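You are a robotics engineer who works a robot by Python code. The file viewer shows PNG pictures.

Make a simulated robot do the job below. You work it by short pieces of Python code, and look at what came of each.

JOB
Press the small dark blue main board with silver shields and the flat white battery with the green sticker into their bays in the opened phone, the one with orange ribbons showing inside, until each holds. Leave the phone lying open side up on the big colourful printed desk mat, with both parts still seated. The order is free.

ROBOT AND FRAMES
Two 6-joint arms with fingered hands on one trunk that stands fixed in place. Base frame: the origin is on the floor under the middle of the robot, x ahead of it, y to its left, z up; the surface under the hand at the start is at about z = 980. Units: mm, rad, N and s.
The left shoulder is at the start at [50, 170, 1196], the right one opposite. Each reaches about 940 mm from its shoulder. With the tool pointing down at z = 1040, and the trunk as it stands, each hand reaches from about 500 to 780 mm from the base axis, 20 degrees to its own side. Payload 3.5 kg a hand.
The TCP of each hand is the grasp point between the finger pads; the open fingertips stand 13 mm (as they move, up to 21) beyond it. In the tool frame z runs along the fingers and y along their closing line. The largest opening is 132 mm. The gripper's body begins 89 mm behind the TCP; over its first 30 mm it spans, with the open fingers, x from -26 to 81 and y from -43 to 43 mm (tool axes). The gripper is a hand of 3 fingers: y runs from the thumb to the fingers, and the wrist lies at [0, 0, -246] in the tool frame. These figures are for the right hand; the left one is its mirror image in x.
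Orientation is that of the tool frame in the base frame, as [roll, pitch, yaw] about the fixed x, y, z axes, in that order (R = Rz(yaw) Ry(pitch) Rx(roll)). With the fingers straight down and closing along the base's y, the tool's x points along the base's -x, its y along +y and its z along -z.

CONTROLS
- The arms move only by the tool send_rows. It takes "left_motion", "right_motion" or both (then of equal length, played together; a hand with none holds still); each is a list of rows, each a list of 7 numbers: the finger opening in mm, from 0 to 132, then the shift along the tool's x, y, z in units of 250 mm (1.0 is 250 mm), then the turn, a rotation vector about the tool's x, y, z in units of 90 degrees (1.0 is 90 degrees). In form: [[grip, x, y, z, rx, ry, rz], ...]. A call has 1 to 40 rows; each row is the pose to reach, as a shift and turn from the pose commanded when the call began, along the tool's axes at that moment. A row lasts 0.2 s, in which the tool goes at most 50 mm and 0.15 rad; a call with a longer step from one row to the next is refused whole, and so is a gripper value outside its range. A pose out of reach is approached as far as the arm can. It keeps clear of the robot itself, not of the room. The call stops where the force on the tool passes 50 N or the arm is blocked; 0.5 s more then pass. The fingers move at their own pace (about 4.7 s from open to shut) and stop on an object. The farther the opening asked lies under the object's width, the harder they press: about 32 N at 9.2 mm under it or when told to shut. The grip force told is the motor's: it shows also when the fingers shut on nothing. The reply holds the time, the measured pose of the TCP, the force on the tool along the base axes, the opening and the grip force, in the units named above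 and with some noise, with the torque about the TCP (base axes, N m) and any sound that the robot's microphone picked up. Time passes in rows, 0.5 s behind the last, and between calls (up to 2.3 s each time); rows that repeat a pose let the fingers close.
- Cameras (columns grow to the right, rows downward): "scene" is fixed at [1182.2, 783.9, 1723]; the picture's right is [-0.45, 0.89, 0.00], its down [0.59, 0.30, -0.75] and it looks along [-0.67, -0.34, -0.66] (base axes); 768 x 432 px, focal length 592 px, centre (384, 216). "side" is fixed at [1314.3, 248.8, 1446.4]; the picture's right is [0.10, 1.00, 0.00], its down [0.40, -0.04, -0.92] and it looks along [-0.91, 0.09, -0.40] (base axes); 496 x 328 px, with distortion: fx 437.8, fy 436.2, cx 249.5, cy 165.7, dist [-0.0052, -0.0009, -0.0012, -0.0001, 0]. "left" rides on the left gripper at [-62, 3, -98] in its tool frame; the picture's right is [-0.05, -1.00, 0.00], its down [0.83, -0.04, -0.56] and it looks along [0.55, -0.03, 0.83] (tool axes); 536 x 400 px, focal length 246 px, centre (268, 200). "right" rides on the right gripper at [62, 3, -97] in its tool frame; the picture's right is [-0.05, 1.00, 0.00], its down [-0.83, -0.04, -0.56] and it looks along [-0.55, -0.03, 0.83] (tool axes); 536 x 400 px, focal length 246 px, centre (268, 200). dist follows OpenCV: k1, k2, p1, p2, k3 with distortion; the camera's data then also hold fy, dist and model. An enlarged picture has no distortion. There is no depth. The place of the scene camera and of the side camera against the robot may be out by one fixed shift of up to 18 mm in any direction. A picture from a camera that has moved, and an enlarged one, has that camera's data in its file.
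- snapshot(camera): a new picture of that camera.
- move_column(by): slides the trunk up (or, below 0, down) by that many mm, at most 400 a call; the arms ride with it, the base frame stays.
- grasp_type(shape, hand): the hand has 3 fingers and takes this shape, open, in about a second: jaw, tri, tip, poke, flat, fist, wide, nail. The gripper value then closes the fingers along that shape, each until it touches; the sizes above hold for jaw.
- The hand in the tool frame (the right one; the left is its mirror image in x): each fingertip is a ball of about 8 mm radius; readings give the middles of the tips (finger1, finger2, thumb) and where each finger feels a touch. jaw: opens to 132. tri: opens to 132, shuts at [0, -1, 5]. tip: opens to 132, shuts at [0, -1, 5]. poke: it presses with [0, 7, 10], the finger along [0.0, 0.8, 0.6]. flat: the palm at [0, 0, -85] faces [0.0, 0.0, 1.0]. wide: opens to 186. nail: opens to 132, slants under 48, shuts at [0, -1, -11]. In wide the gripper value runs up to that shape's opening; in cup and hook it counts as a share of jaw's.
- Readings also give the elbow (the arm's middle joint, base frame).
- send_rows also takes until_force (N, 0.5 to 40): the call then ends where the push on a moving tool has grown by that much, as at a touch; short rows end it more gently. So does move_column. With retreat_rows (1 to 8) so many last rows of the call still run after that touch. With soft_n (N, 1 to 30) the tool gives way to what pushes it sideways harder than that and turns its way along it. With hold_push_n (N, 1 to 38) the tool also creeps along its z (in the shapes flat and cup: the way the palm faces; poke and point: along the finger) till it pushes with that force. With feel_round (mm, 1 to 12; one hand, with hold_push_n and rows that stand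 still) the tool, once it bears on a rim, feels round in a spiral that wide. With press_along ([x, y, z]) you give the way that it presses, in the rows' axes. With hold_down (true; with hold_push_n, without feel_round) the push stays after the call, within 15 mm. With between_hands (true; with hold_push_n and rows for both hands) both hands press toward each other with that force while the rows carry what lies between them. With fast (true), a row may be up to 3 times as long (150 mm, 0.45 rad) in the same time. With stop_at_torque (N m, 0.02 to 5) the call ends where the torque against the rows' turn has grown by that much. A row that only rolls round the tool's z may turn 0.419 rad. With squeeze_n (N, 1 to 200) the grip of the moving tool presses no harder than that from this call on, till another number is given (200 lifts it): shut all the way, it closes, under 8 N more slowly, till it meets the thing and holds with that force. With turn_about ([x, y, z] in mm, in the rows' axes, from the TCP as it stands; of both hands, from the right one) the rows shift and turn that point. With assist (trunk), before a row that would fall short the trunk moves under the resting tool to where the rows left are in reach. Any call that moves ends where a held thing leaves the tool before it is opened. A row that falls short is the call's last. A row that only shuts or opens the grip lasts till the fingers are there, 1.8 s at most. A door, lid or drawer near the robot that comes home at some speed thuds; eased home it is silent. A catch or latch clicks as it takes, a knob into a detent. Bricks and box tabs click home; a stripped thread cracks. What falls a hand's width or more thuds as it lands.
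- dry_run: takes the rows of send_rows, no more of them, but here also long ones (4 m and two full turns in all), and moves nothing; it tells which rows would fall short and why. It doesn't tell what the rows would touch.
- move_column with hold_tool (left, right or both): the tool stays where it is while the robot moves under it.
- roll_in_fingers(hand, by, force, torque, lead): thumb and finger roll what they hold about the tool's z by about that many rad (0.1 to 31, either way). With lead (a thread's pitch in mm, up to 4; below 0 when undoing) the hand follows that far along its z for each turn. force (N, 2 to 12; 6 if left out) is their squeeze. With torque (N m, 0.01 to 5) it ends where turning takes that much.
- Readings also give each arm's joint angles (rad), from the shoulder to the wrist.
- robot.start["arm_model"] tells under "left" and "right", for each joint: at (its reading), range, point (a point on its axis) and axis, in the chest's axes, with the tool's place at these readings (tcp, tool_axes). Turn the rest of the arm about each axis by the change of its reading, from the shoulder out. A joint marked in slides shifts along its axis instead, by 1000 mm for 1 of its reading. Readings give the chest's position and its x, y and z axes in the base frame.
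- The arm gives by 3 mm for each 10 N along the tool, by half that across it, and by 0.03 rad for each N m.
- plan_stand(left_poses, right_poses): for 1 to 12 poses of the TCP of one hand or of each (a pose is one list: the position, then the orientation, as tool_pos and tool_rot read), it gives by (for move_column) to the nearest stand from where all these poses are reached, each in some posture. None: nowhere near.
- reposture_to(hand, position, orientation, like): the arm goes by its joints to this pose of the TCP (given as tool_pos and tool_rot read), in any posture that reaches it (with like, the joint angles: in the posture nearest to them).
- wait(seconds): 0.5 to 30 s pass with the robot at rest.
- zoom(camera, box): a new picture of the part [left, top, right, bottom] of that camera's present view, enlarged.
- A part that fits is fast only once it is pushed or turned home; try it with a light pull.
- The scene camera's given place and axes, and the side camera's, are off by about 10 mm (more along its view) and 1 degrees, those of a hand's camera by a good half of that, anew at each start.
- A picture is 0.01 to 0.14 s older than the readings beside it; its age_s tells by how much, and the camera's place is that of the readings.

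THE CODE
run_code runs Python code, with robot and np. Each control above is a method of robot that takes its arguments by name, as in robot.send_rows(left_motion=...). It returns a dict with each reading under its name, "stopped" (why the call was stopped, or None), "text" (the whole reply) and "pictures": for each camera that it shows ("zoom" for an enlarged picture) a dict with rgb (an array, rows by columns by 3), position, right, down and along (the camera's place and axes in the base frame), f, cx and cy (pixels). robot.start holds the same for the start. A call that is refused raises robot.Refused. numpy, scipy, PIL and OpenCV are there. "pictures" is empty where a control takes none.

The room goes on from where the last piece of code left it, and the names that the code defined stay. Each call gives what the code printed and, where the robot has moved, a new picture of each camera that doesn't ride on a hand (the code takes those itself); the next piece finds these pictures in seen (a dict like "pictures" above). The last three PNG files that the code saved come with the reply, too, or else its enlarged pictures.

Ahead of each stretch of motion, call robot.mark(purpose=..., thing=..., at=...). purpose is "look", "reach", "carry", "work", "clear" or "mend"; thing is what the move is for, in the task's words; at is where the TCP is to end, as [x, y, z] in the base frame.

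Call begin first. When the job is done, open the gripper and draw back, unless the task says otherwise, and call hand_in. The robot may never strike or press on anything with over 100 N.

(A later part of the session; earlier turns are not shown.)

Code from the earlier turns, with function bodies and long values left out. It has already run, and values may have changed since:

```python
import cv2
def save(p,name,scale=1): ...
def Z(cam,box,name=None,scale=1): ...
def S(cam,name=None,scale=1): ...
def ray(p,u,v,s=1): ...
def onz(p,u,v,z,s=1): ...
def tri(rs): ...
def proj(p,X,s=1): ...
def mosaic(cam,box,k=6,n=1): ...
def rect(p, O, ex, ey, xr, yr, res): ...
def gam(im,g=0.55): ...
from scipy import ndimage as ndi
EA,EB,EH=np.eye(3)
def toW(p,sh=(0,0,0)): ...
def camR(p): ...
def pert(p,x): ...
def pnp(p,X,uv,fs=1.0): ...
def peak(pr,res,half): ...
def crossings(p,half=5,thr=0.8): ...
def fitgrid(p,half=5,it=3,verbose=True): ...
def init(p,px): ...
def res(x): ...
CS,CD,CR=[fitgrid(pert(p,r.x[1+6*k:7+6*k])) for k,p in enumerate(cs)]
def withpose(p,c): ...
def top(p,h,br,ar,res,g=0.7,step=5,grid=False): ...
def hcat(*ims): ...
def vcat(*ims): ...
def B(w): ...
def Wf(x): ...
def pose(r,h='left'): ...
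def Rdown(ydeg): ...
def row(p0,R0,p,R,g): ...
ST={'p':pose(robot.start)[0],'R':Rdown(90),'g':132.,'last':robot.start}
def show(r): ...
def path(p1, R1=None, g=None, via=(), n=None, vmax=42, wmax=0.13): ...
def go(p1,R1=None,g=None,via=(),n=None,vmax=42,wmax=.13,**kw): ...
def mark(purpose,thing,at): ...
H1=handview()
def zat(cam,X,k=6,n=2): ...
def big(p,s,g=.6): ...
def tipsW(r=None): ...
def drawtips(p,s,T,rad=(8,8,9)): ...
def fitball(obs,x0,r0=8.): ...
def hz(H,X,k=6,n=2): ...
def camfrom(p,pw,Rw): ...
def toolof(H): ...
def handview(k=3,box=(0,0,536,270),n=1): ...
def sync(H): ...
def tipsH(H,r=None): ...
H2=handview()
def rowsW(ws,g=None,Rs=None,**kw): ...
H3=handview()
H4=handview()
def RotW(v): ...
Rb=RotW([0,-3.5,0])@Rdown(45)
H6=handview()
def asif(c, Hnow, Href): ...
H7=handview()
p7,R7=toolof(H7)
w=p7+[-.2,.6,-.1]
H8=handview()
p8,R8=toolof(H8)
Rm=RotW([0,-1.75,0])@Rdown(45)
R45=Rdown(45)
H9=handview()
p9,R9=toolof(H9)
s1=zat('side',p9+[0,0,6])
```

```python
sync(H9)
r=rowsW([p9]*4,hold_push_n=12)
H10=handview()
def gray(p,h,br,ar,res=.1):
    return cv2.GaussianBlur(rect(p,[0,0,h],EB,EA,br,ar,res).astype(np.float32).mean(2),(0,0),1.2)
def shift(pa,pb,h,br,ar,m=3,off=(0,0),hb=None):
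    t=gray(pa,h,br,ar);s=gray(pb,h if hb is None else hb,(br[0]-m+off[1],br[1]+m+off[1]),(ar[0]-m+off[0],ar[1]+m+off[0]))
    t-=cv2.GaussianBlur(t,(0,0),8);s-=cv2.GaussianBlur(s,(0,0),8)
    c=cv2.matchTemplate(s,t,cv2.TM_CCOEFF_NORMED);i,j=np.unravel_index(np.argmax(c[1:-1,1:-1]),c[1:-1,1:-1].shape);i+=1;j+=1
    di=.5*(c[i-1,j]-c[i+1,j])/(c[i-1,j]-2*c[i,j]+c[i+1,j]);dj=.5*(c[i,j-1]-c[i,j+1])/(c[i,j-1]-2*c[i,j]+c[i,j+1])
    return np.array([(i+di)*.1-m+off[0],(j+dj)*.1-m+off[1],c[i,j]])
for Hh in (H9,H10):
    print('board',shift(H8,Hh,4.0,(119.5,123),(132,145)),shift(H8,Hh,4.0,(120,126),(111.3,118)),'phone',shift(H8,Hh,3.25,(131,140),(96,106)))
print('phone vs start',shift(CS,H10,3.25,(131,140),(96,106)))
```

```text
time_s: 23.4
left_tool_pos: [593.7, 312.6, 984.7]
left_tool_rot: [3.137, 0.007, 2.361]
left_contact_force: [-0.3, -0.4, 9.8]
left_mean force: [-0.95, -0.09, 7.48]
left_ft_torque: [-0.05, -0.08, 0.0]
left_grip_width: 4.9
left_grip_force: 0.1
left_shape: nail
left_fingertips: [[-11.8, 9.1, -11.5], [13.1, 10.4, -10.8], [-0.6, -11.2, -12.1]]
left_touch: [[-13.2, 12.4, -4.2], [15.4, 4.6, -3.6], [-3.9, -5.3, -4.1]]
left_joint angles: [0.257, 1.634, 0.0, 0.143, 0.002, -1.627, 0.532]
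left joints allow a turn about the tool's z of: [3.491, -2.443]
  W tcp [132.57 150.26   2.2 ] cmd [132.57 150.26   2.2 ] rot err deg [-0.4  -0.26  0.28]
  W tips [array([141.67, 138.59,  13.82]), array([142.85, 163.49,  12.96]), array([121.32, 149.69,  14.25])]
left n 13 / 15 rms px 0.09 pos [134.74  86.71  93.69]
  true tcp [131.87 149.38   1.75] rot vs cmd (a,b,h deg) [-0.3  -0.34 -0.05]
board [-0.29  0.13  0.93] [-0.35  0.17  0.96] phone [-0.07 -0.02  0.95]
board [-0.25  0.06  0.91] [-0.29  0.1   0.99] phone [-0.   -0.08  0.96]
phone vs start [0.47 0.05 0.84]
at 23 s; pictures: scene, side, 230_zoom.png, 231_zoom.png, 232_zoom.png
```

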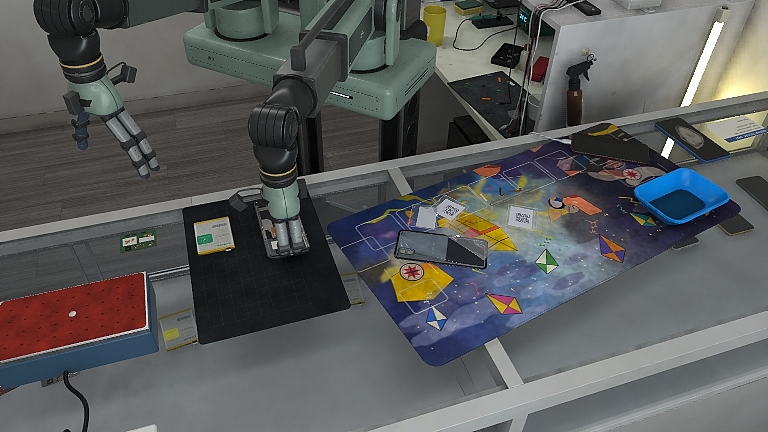

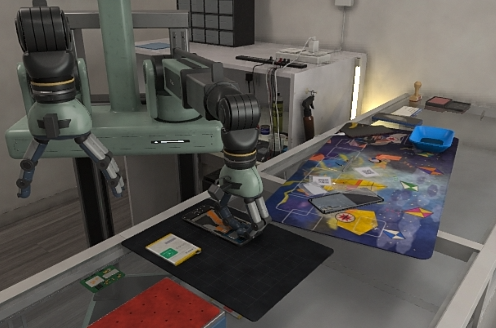

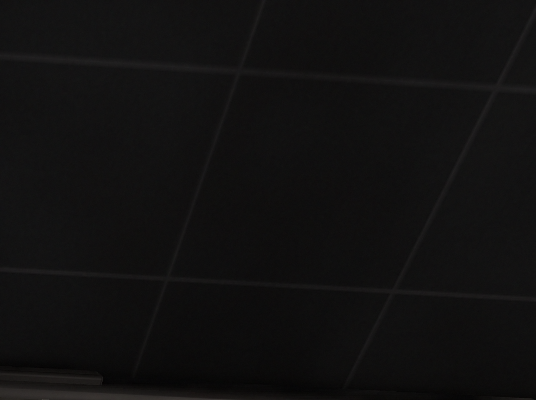

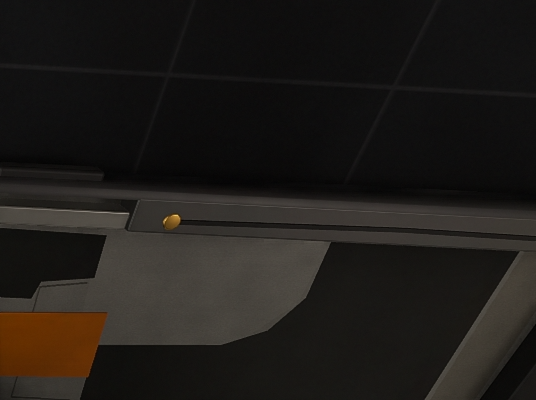

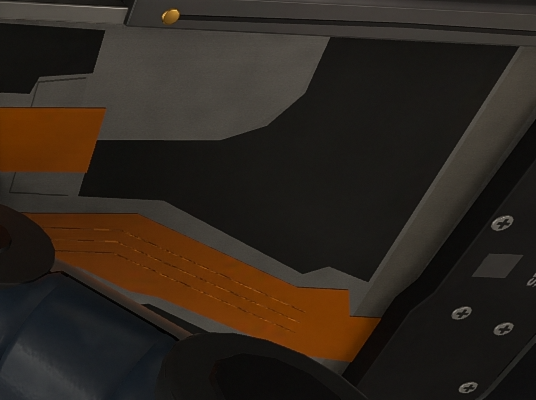

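```python
sync(H10);p10,_=toolof(H10)
mark('work','main board',B(p10+[-2.5,0,.8]))
r=rowsW([p10+[0,0,2.6],p10+[-1.2,0,2.6],p10+[-2.5,0,2.6]])
H11=handview()
print('board',shift(H10,H11,4.0,(119.5,123),(132,145)),shift(H10,H11,4.0,(120,126),(111.3,118)),'phone',shift(H10,H11,3.25,(131,140),(96,106)))
big(H11,1).save('a.png')
```

```text
time_s: 24.6
left_tool_pos: [593.9, 311.1, 985.1]
left_tool_rot: [3.137, 0.007, 2.362]
left_contact_force: [-0.7, 1.2, 7.3]
left_ft_torque: [0.01, -0.12, -0.01]
left_grip_width: 4.0
left_grip_force: 0.1
left_shape: nail
left_fingertips: [[-11.8, 10.6, -10.9], [12.4, 10.3, -10.2], [0.0, -11.0, -11.0]]
left_touch: [[-13.5, 13.2, -2.8], -, [-3.8, -6.0, -2.3]]
left_joint angles: [0.255, 1.637, 0.0, 0.141, 0.0, -1.63, 0.536]
left joints allow a turn about the tool's z of: [3.491, -2.443]
  W tcp [131.65 149.06   2.6 ] cmd [129.37 149.38   4.35] rot err deg [-0.4  -0.26  0.33]
  W tips [array([142.27, 137.4 ,  13.63]), array([141.83, 161.59,  12.76]), array([120.6 , 149.07,  13.55])]
left n 15 / 15 rms px 0.08 pos [133.09  86.67  94.96]
  true tcp [130.21 149.34   3.01] rot vs cmd (a,b,h deg) [-0.3  -0.38  0.02]
board [-0.03 -0.01  0.94] [-0.04  0.01  0.97] phone [-0.02  0.01  0.95]
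at 25 s; pictures: scene, side, a.png
```

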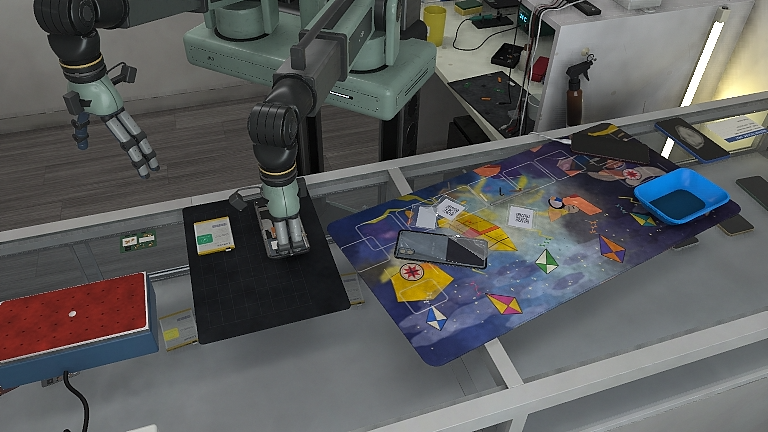

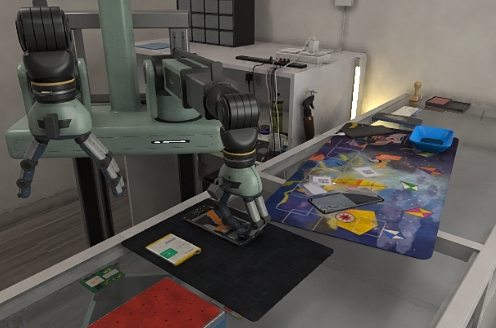

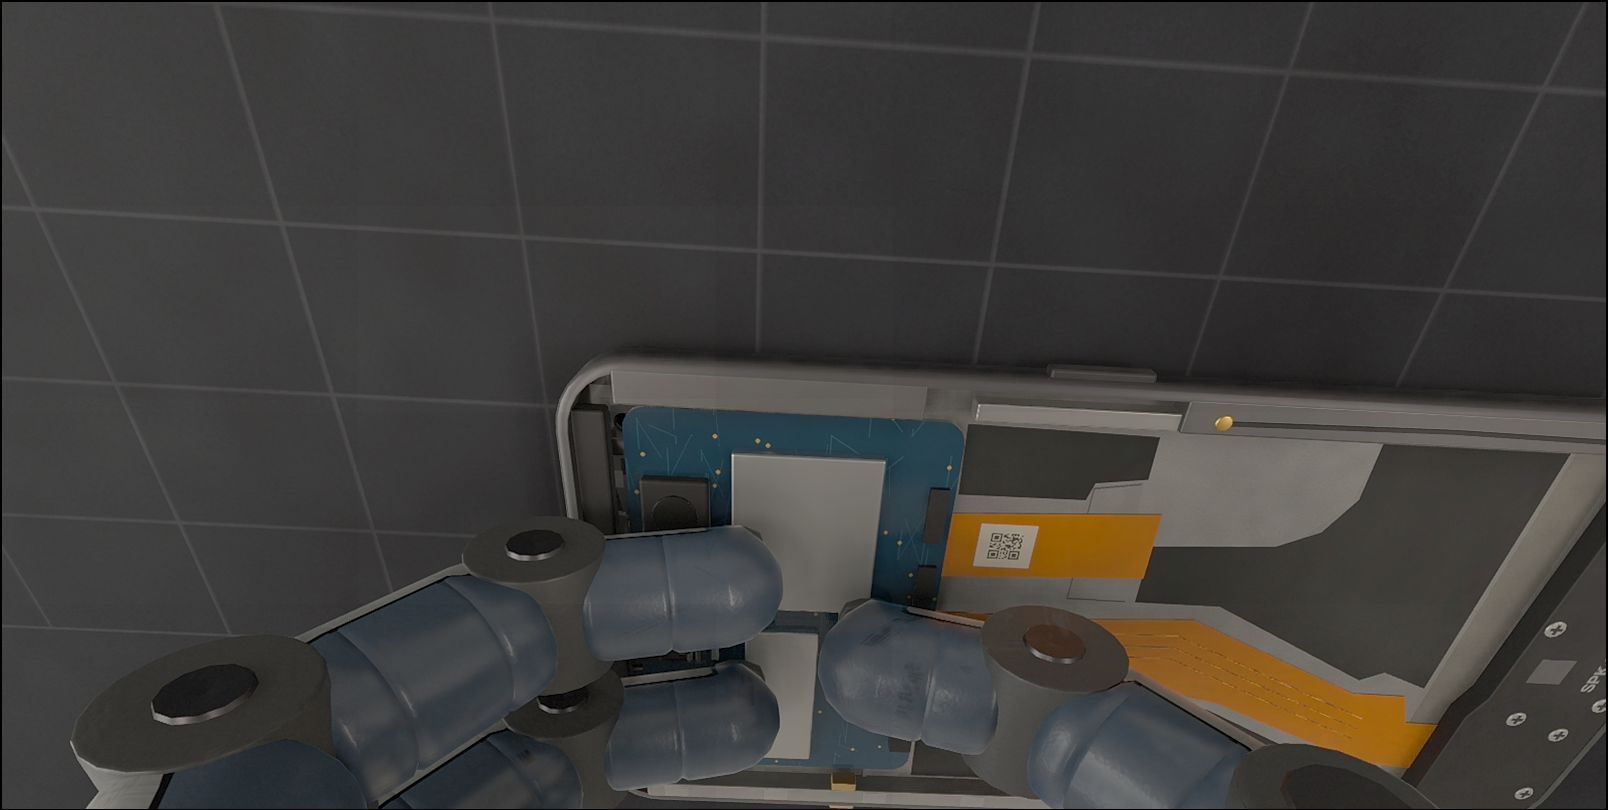

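```python
p11,_=toolof(H11);ST['p']=B(p11+[-.5,0,-2.2])
mark('clear','main board',B((126,141,38)))
r=go(B((126,141,38)),via=[B((130,149.3,25))],n=4)
mark('reach','battery',B((70.5,29.4,13)))
show(robot.grasp_type(shape='jaw',hand='left'));ST['g']=132
R135=Rdown(135)
rows,*_=path(B((70.5,29.4,26)),R135,74,via=[B((75,38,50))],wmax=.145)
print(len(rows),robot.dry_run(left_motion=rows)['text'])
r=go(B((70.5,29.4,26)),R135,74,via=[B((75,38,50))],wmax=.145)
H12=handview();T=tipsH(H12);print(T)
drawtips(H12,1,T).save('a.png');s1=zat('side',T.mean(0));drawtips(s1,3,T).save('b.png')
sc=zat('scene',[110,149,4],n=4);sd=zat('side',[120,149,4],n=4)
hcat(top(sc,4.0,(105,192),(100,170),.1),top(sd,4.0,(105,192),(100,170),.1)).save('c.png')
print('phone moved',shift(CS,sc,3.25,(131,140),(96,106)),shift(CD,sd,3.25,(131,140),(96,106)),shift(CS,sc,6,(148,156),(156,166)),shift(CS,sc,3.2,(153,175),(32,50)))
```

```text
time_s: 25.9
left_tool_pos: [596.6, 303.7, 1019.4]
left_tool_rot: [3.14, 0.003, 2.36]
left_contact_force: [0.2, 0.0, 0.2]
left_ft_torque: [-0.01, 0.01, -0.03]
left_grip_width: 4.0
left_grip_force: 0.0
left_shape: nail
left_fingertips: [[-11.4, 10.3, -10.2], [12.4, 10.3, -10.2], [-0.2, -11.6, -12.2]]
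left_joint angles: [0.237, 1.696, 0.0, 0.147, 0.0, -1.693, 0.552]
left joints allow a turn about the tool's z of: [3.491, -2.443]
  W tcp [128.33 141.92  36.9 ] cmd [126. 141.  38.] rot err deg [-0.17 -0.09  0.22]
  W tips [array([138.65, 130.59,  47.15]), array([138.56, 154.39,  47.08]), array([116.71, 141.71,  49.08])]
time_s: 26.8
left_tool_pos: [596.5, 303.7, 1019.3]
left_tool_rot: [3.14, 0.003, 2.36]
left_contact_force: [-0.6, -0.5, 0.3]
left_ft_torque: [-0.02, -0.03, 0.0]
left_grip_width: 123.8
left_grip_force: 0.1
left_shape: jaw
left_fingertips: [[-11.6, 72.7, 5.7], [12.0, 72.4, 6.1], [-0.5, -72.0, 5.3]]
left_joint angles: [0.237, 1.696, 0.0, 0.147, 0.0, -1.693, 0.552]
  W tcp [128.25 141.99  36.8 ] cmd [126. 141.  38.] rot err deg [-0.17 -0.09  0.22]
  W tips [array([201.01, 130.65,  31.25]), array([200.62, 154.25,  30.78]), array([ 56.27, 141.2 ,  31.39])]
17 every row is in reach
left fingertips at the last pose, as now bent (base frame): [[593.0, 244.0, 1001.0], [576.0, 227.0, 1002.0], [687.0, 133.0, 1002.0]]
time_s: 30.9
left_tool_pos: [636.9, 183.6, 1007.2]
left_tool_rot: [-3.142, -0.001, -2.355]
left_contact_force: [0.0, -0.4, 0.2]
left_ft_torque: [0.03, 0.0, 0.02]
left_grip_width: 74.5
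left_grip_force: 0.1
left_shape: jaw
left_fingertips: [[-11.4, 45.1, 6.5], [12.9, 45.3, 5.3], [0.7, -47.6, 3.7]]
left_joint angles: [0.023, 1.67, 0.0, 0.168, 0.0, -1.67, 2.335]
left joints allow a turn about the tool's z of: [5.236, -0.524]
  W tcp [71.9 28.5 24.7] cmd [70.5 29.4 26. ] rot err deg [0.02 0.06 0.07]
  W tips [array([83.24, 73.61, 18.21]), array([58.94, 73.78, 19.43]), array([ 71.25, -19.1 ,  20.98])]
left n 9 / 9 rms px 0.07 pos [133.17  32.48 115.88]
  true tcp [70.04 29.34 24.26] rot vs cmd (a,b,h deg) [ 0.09 -0.01 -0.17]
[[ 81.57  74.42  17.83]
 [ 57.27  74.69  19.03]
 [ 69.2  -18.25  20.48]]
phone moved [0.12 0.   0.79] [ 0.24 -0.08  0.96] [ 0.17 -0.05  0.93] [ 0.07 -0.02  0.92]
at 31 s; pictures: scene, side, a.png, b.png, c.png
```

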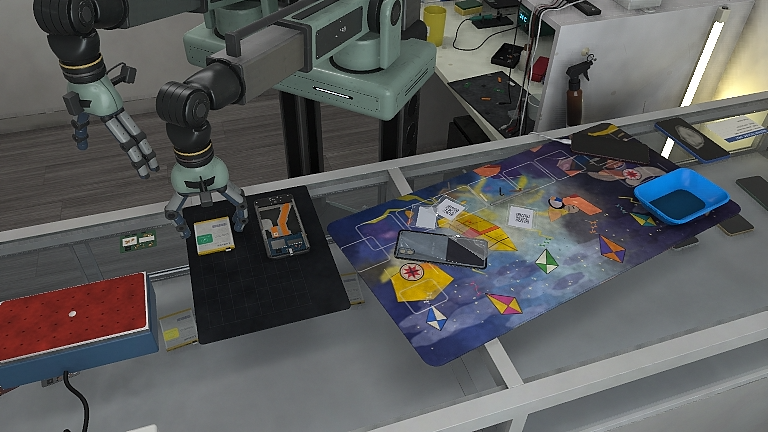

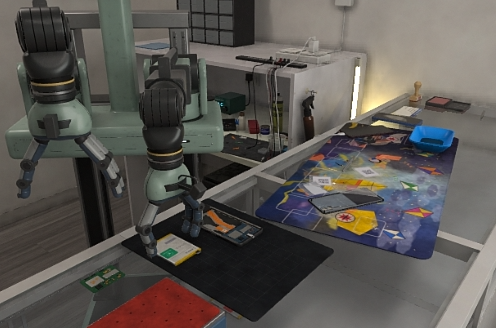

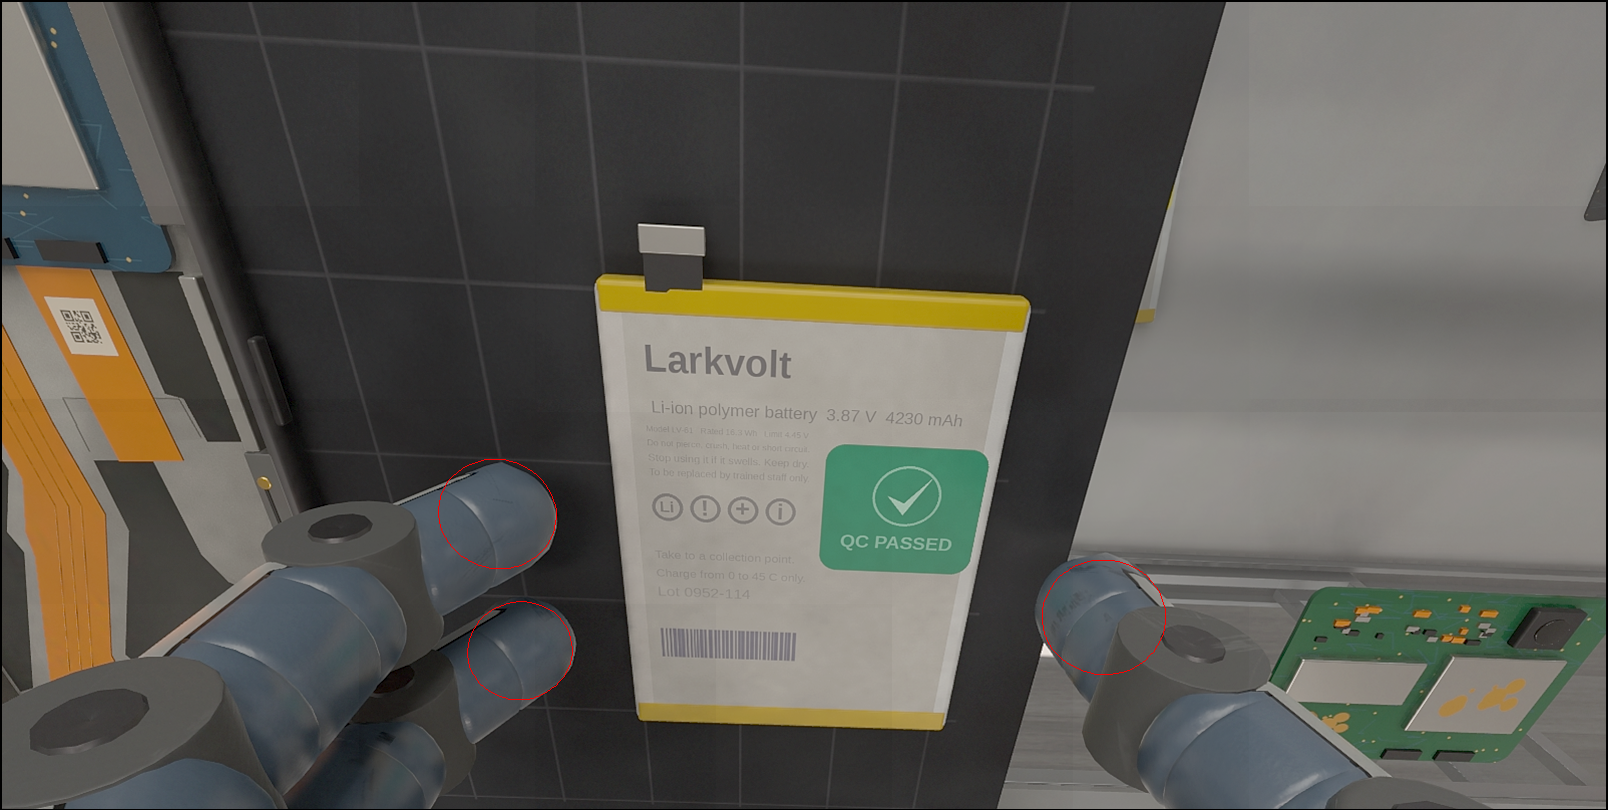

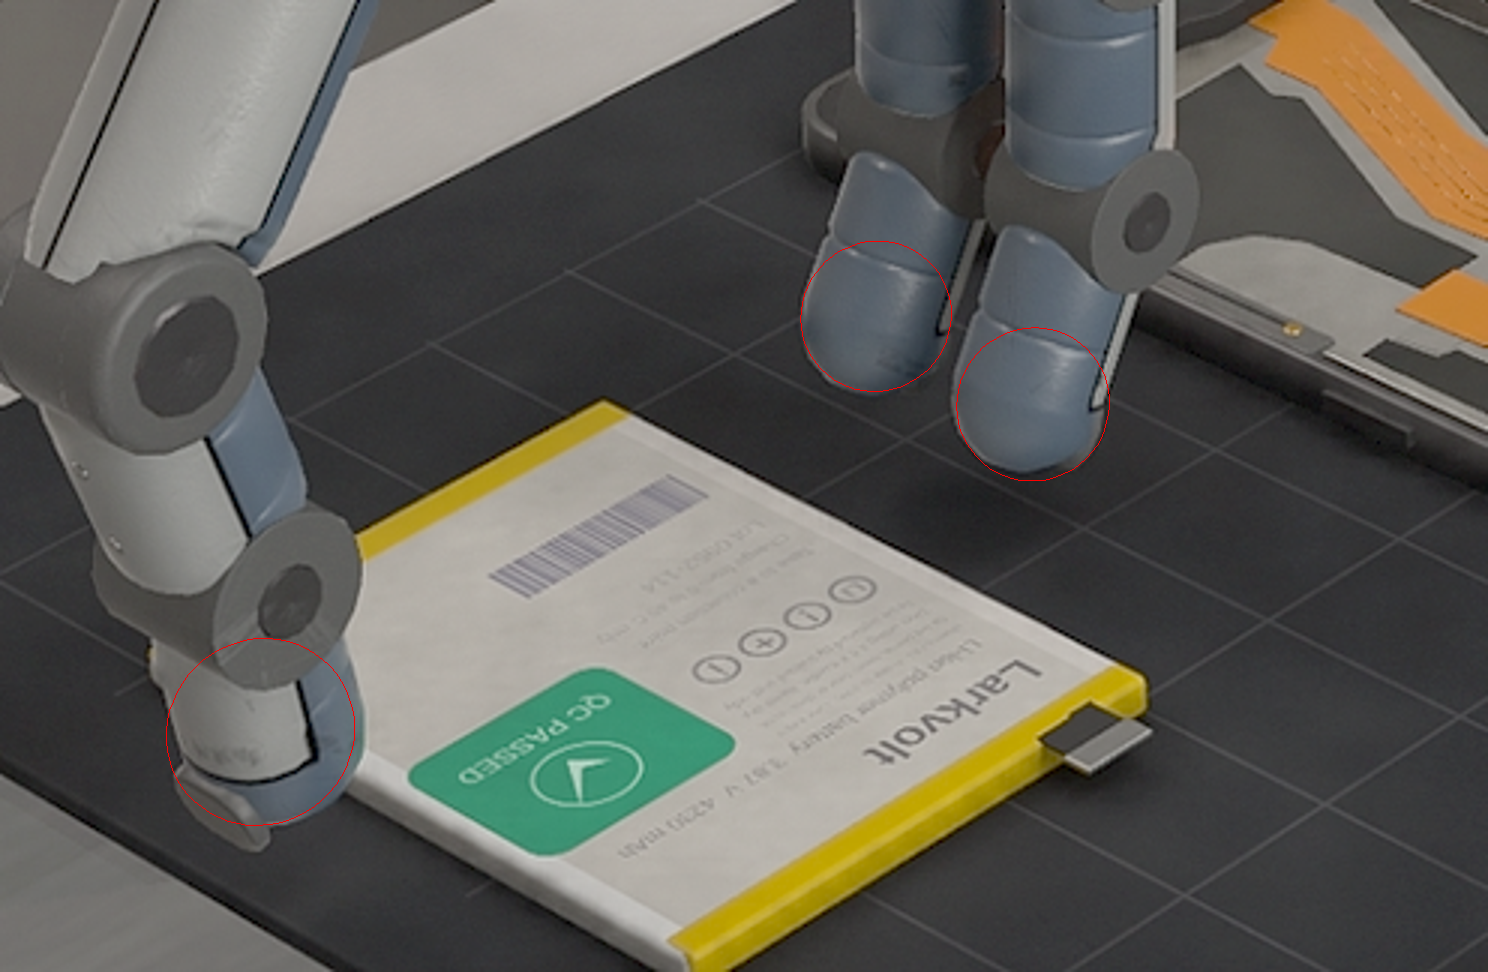

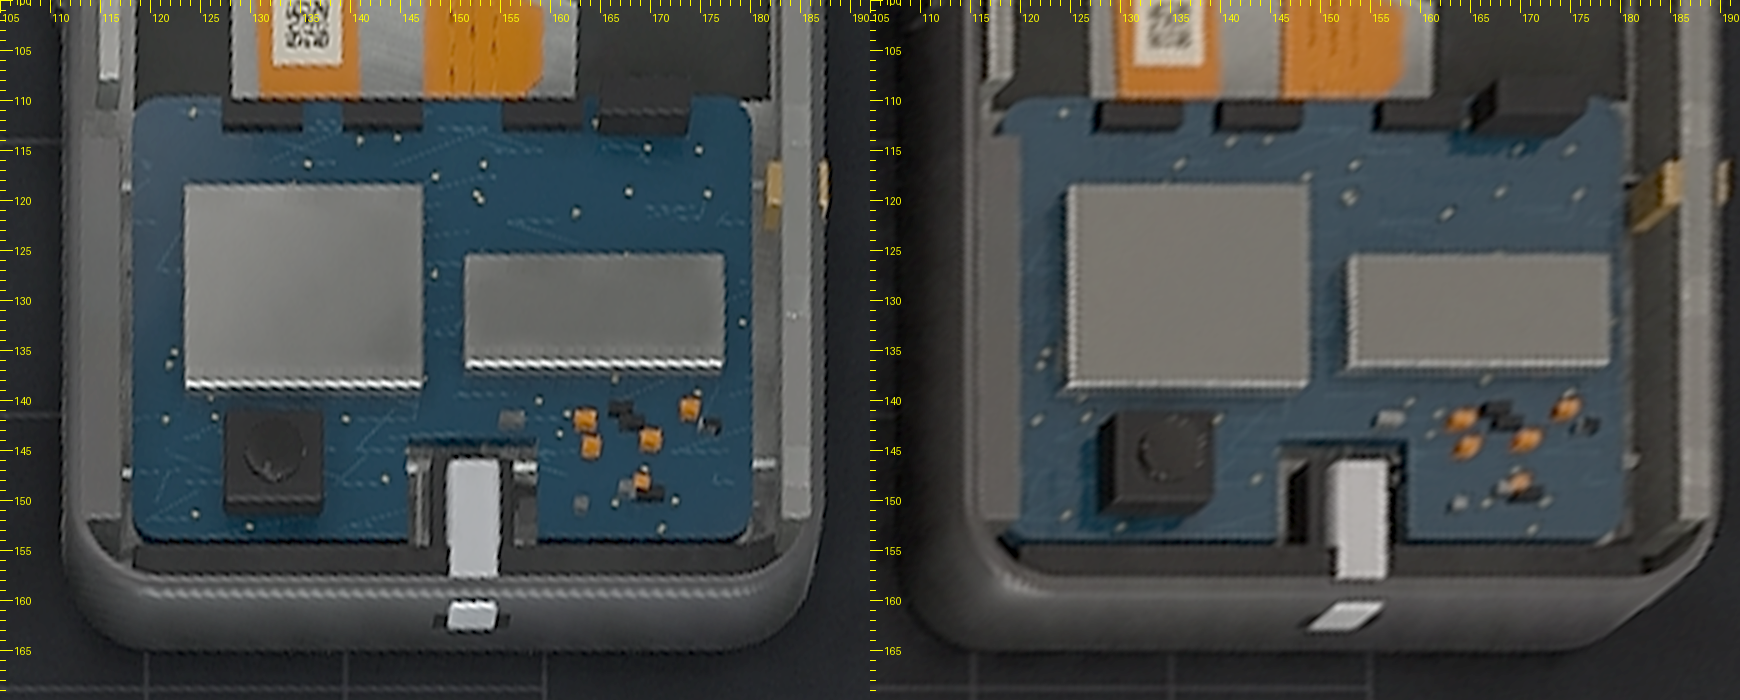

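```python
def dot(p,X,half=1.5):
    X=np.array(X,float)
    for it in range(2):
        im=rect(p,X,EB,EA,(-half,half),(-half,half),.05).astype(np.float32)
        s=ndi.gaussian_filter(im[...,0]+im[...,1]*.5-im[...,2]*.3,4);i,j=np.unravel_index(np.argmax(s),s.shape)
        X=X+[-half+(i+.5)*.05,-half+(j+.5)*.05,0];half=.6
    return X
def rayto(p,X):
    d=X-p['position'];return p['position'],d/np.linalg.norm(d)
for X in [(111.6,124.2,4),(116.7,135.7,4),(114.4,140.8,4),(135.5,122.4,4),(142.3,121.5,4)]:
    D={n:dot(p,X,1.1) for n,p in dict(H8=H8,H11=H11,H12=H12,sc=sc,sd=sd).items()}
    print({k:v[:2] for k,v in D.items()})
    print('   now',tri([rayto(H12,D['H12']),rayto(sc,D['sc']),rayto(sd,D['sd'])]))
for X in [(219.8,124.4,.9),(225,135.8,.9),(243.7,122.5,.9),(250.5,121.6,.9)]:
    D={n:dot(p,X,1.0) for n,p in dict(H2=H2,H3=H3,sc=CS,sd=CD).items()}
    print({k:v[:2] for k,v in D.items()},tri([rayto(H3,D['H3']),rayto(CS,D['sc']),rayto(CD,D['sd'])])[0])
big(sd,3).save('a.png');big(sc,2).save('b.png')
```

```text
{'H8': array([112.2, 124.1]), 'H11': array([111.9, 124.2]), 'H12': array([111.55, 124.5 ]), 'sc': array([111.2, 124.3]), 'sd': array([111.3, 124.4])}
   now (array([111.55, 124.24,   4.26]), [np.float64(0.07034527191942742), np.float64(0.061357360849223004), np.float64(0.09438001591951149)])
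{'H8': array([117.35, 135.6 ]), 'H11': array([117.05, 135.7 ]), 'H12': array([116.7 , 136.05]), 'sc': array([116.4, 135.8]), 'sd': array([116.4 , 135.95])}
   now (array([116.7 , 135.74,   4.27]), [np.float64(0.06526333800601995), np.float64(0.033108283032903016), np.float64(0.08767722202626509)])
{'H8': array([115.1 , 140.75]), 'H11': array([114.8, 140.9]), 'H12': array([114.5 , 139.15]), 'sc': array([114., 141.]), 'sd': array([114.15, 141.1 ])}
   now (array([114.15, 140.71,   3.66]), [np.float64(0.9202496359828174), np.float64(0.4550902921038732), np.float64(0.5064785482399645)])
{'H8': array([136.1, 122.3]), 'H11': array([135.8 , 122.35]), 'H12': array([135.55, 122.7 ]), 'sc': array([136.45, 121.95]), 'sd': array([136.55, 122.05])}
   now (array([135.89, 122.42,   3.69]), [np.float64(0.5295857897239132), np.float64(0.467614044658777), np.float64(0.28090086652141294)])
{'H8': array([142.9, 121.4]), 'H11': array([142.65, 121.45]), 'H12': array([140.65, 119.85]), 'sc': array([141.95, 121.6 ]), 'sd': array([142.05, 121.7 ])}
   now (array([141.03, 121.74,   2.92]), [np.float64(0.8717471500855516), np.float64(0.13719208695961504), np.float64(0.9004476503475635)])
{'H2': array([219.8, 124.4]), 'H3': array([219.8 , 124.35]), 'sc': array([219.8, 124.3]), 'sd': array([219.8 , 124.35])} [219.82 124.31   0.93]
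{'H2': array([224.95, 135.9 ]), 'H3': array([224.95, 135.85]), 'sc': array([225.  , 135.85]), 'sd': array([225. , 135.9])} [224.98 135.86   0.9 ]
{'H2': array([243.75, 122.55]), 'H3': array([243.75, 122.5 ]), 'sc': array([243.7 , 122.55]), 'sd': array([243.75, 122.65])} [243.78 122.53   0.97]
{'H2': array([250.6, 121.6]), 'H3': array([250.6, 121.6]), 'sc': array([250.55, 121.6 ]), 'sd': array([250.55, 121.7 ])} [250.61 121.59   0.97]
at 31 s; pictures: a.png, b.png
```

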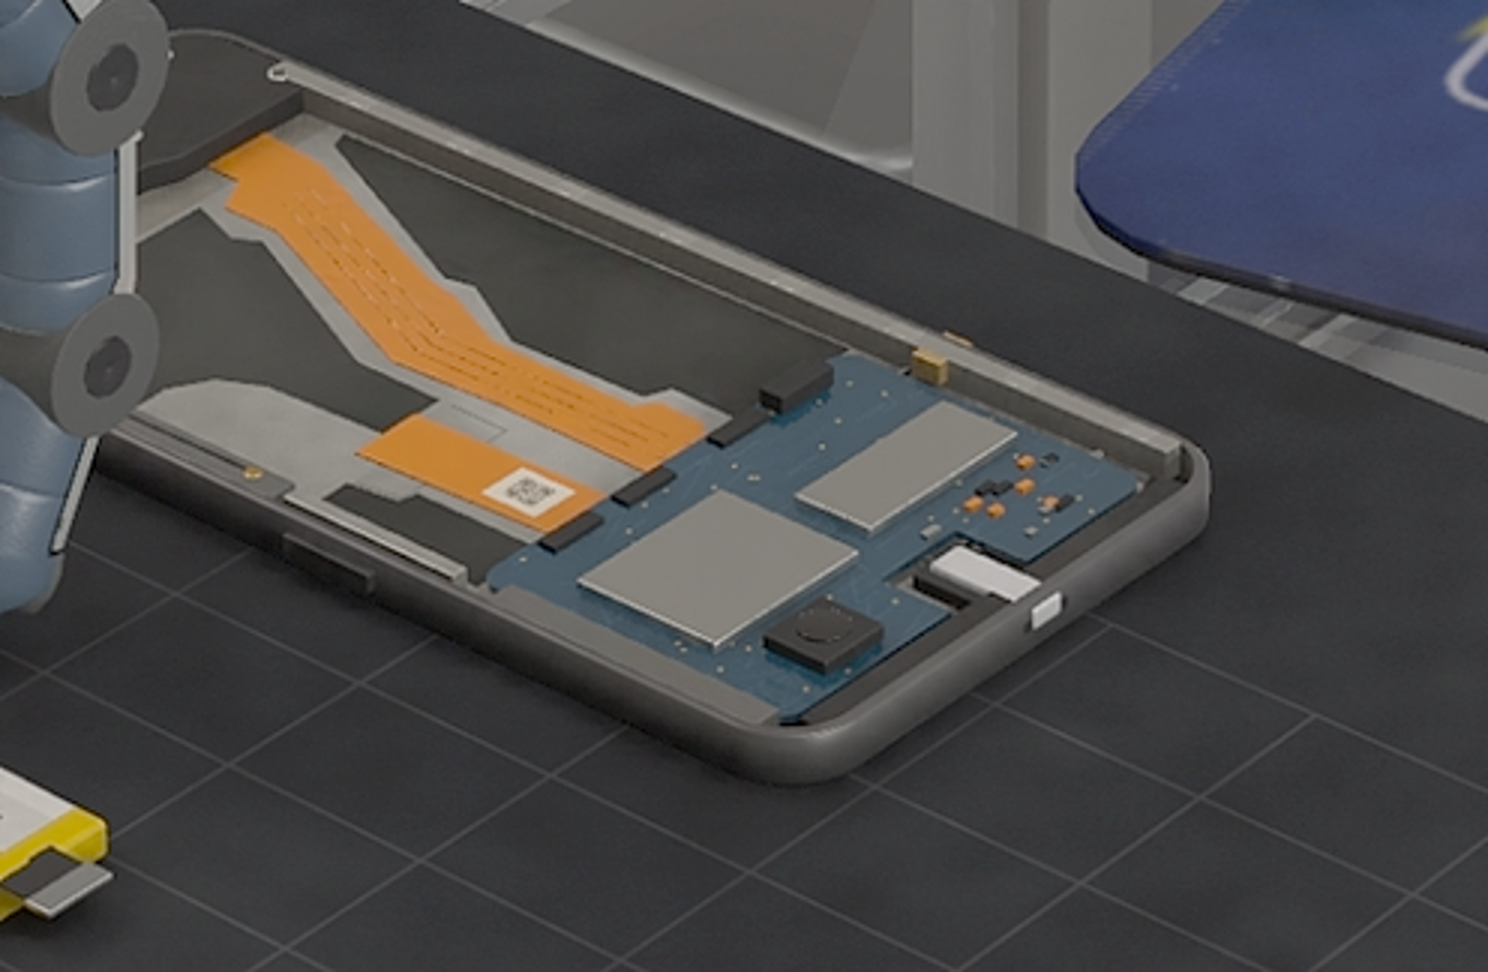

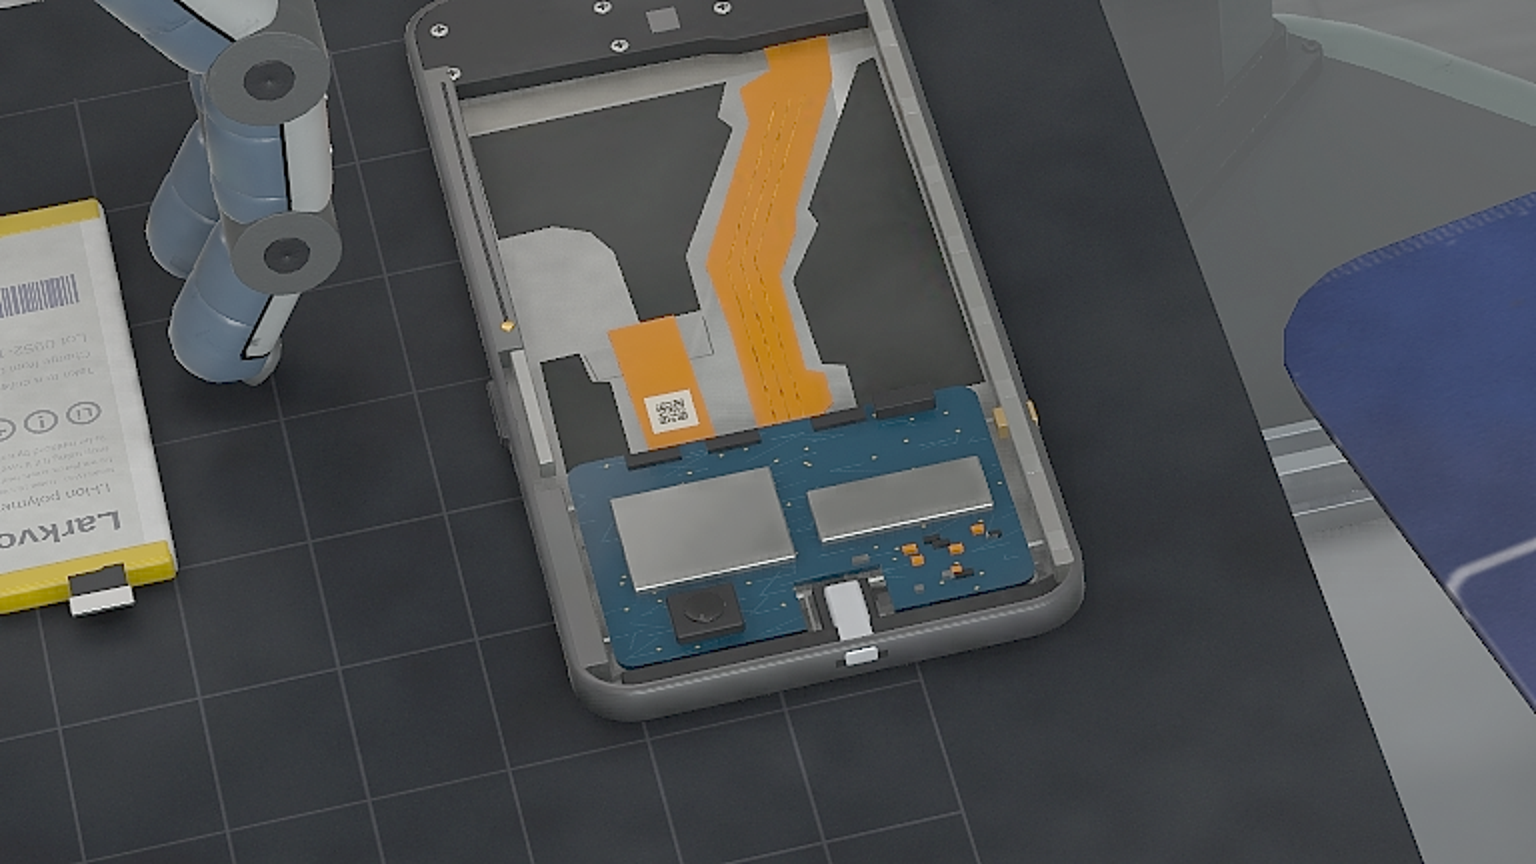

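```python
for h in (3.25,3.35):
    print(h,'H11->H12',shift(H11,H12,h,(131,140),(96,106)),'H1->H11',shift(H1,H11,h,(131,140),(96,106)),'H12->sd',shift(H12,sd,h,(131,140),(96,106)))
sync(H12)
r=rowsW([(70.6,29.6,20),(70.9,29.7,17)]+[(70.9,29.7,h) for h in (15,14,13,12,11,10)],g=68,until_force=3)
H13=handview();T=tipsH(H13);print(T)
drawtips(H13,1,T).save('a.png');s1=zat('side',T.mean(0));big(s1,3).save('b.png');s2=zat('scene',T.mean(0));big(s2,2).save('c.png')
```

```text
3.25 H11->H12 [-0.04  0.05  0.93] H1->H11 [0.44 0.01 0.95] H12->sd [-0.17 -0.14  0.82]
3.35 H11->H12 [-0.05  0.01  0.95] H1->H11 [ 0.38 -0.01  0.95] H12->sd [-0.08 -0.18  0.83]
time_s: 32.8
left_tool_pos: [636.4, 184.5, 996.2]
left_tool_rot: [3.14, -0.001, -2.355]
left_contact_force: [0.5, -0.3, 1.0]
left_ft_torque: [0.01, 0.01, 0.01]
left_grip_width: 67.6
left_grip_force: 0.1
left_shape: jaw
left_fingertips: [[-11.7, 41.3, 5.1], [12.5, 42.5, 5.1], [-0.1, -42.8, 4.0]]
left_touch: [[-11.2, 43.5, 14.7], -, -]
left_joint angles: [0.024, 1.655, 0.0, 0.169, -0.002, -1.655, 2.332]
left joints allow a turn about the tool's z of: [5.236, -0.524]
stopped in row 7 (left hand): the force on the tool changed by as much as was asked; the commanded pose now lies on the row's line, as far along as the tool got
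  W tcp [72.18 29.49 13.7 ] cmd [72.18 29.49 13.7 ] rot err deg [0.09 0.06 0.07]
  W tips [array([83.83, 70.81,  8.65]), array([59.63, 71.98,  8.68]), array([ 72.33, -13.31,   9.63])]
left n 9 / 10 rms px 0.07 pos [134.67  32.85 106.17]
  true tcp [71.56 29.9  14.53] rot vs cmd (a,b,h deg) [ 0.2  -0.03 -0.17]
[[ 83.39  71.18   9.58]
 [ 59.19  72.46   9.57]
 [ 71.53 -12.89  10.38]]
at 33 s; pictures: scene, side, a.png, b.png, c.png
```

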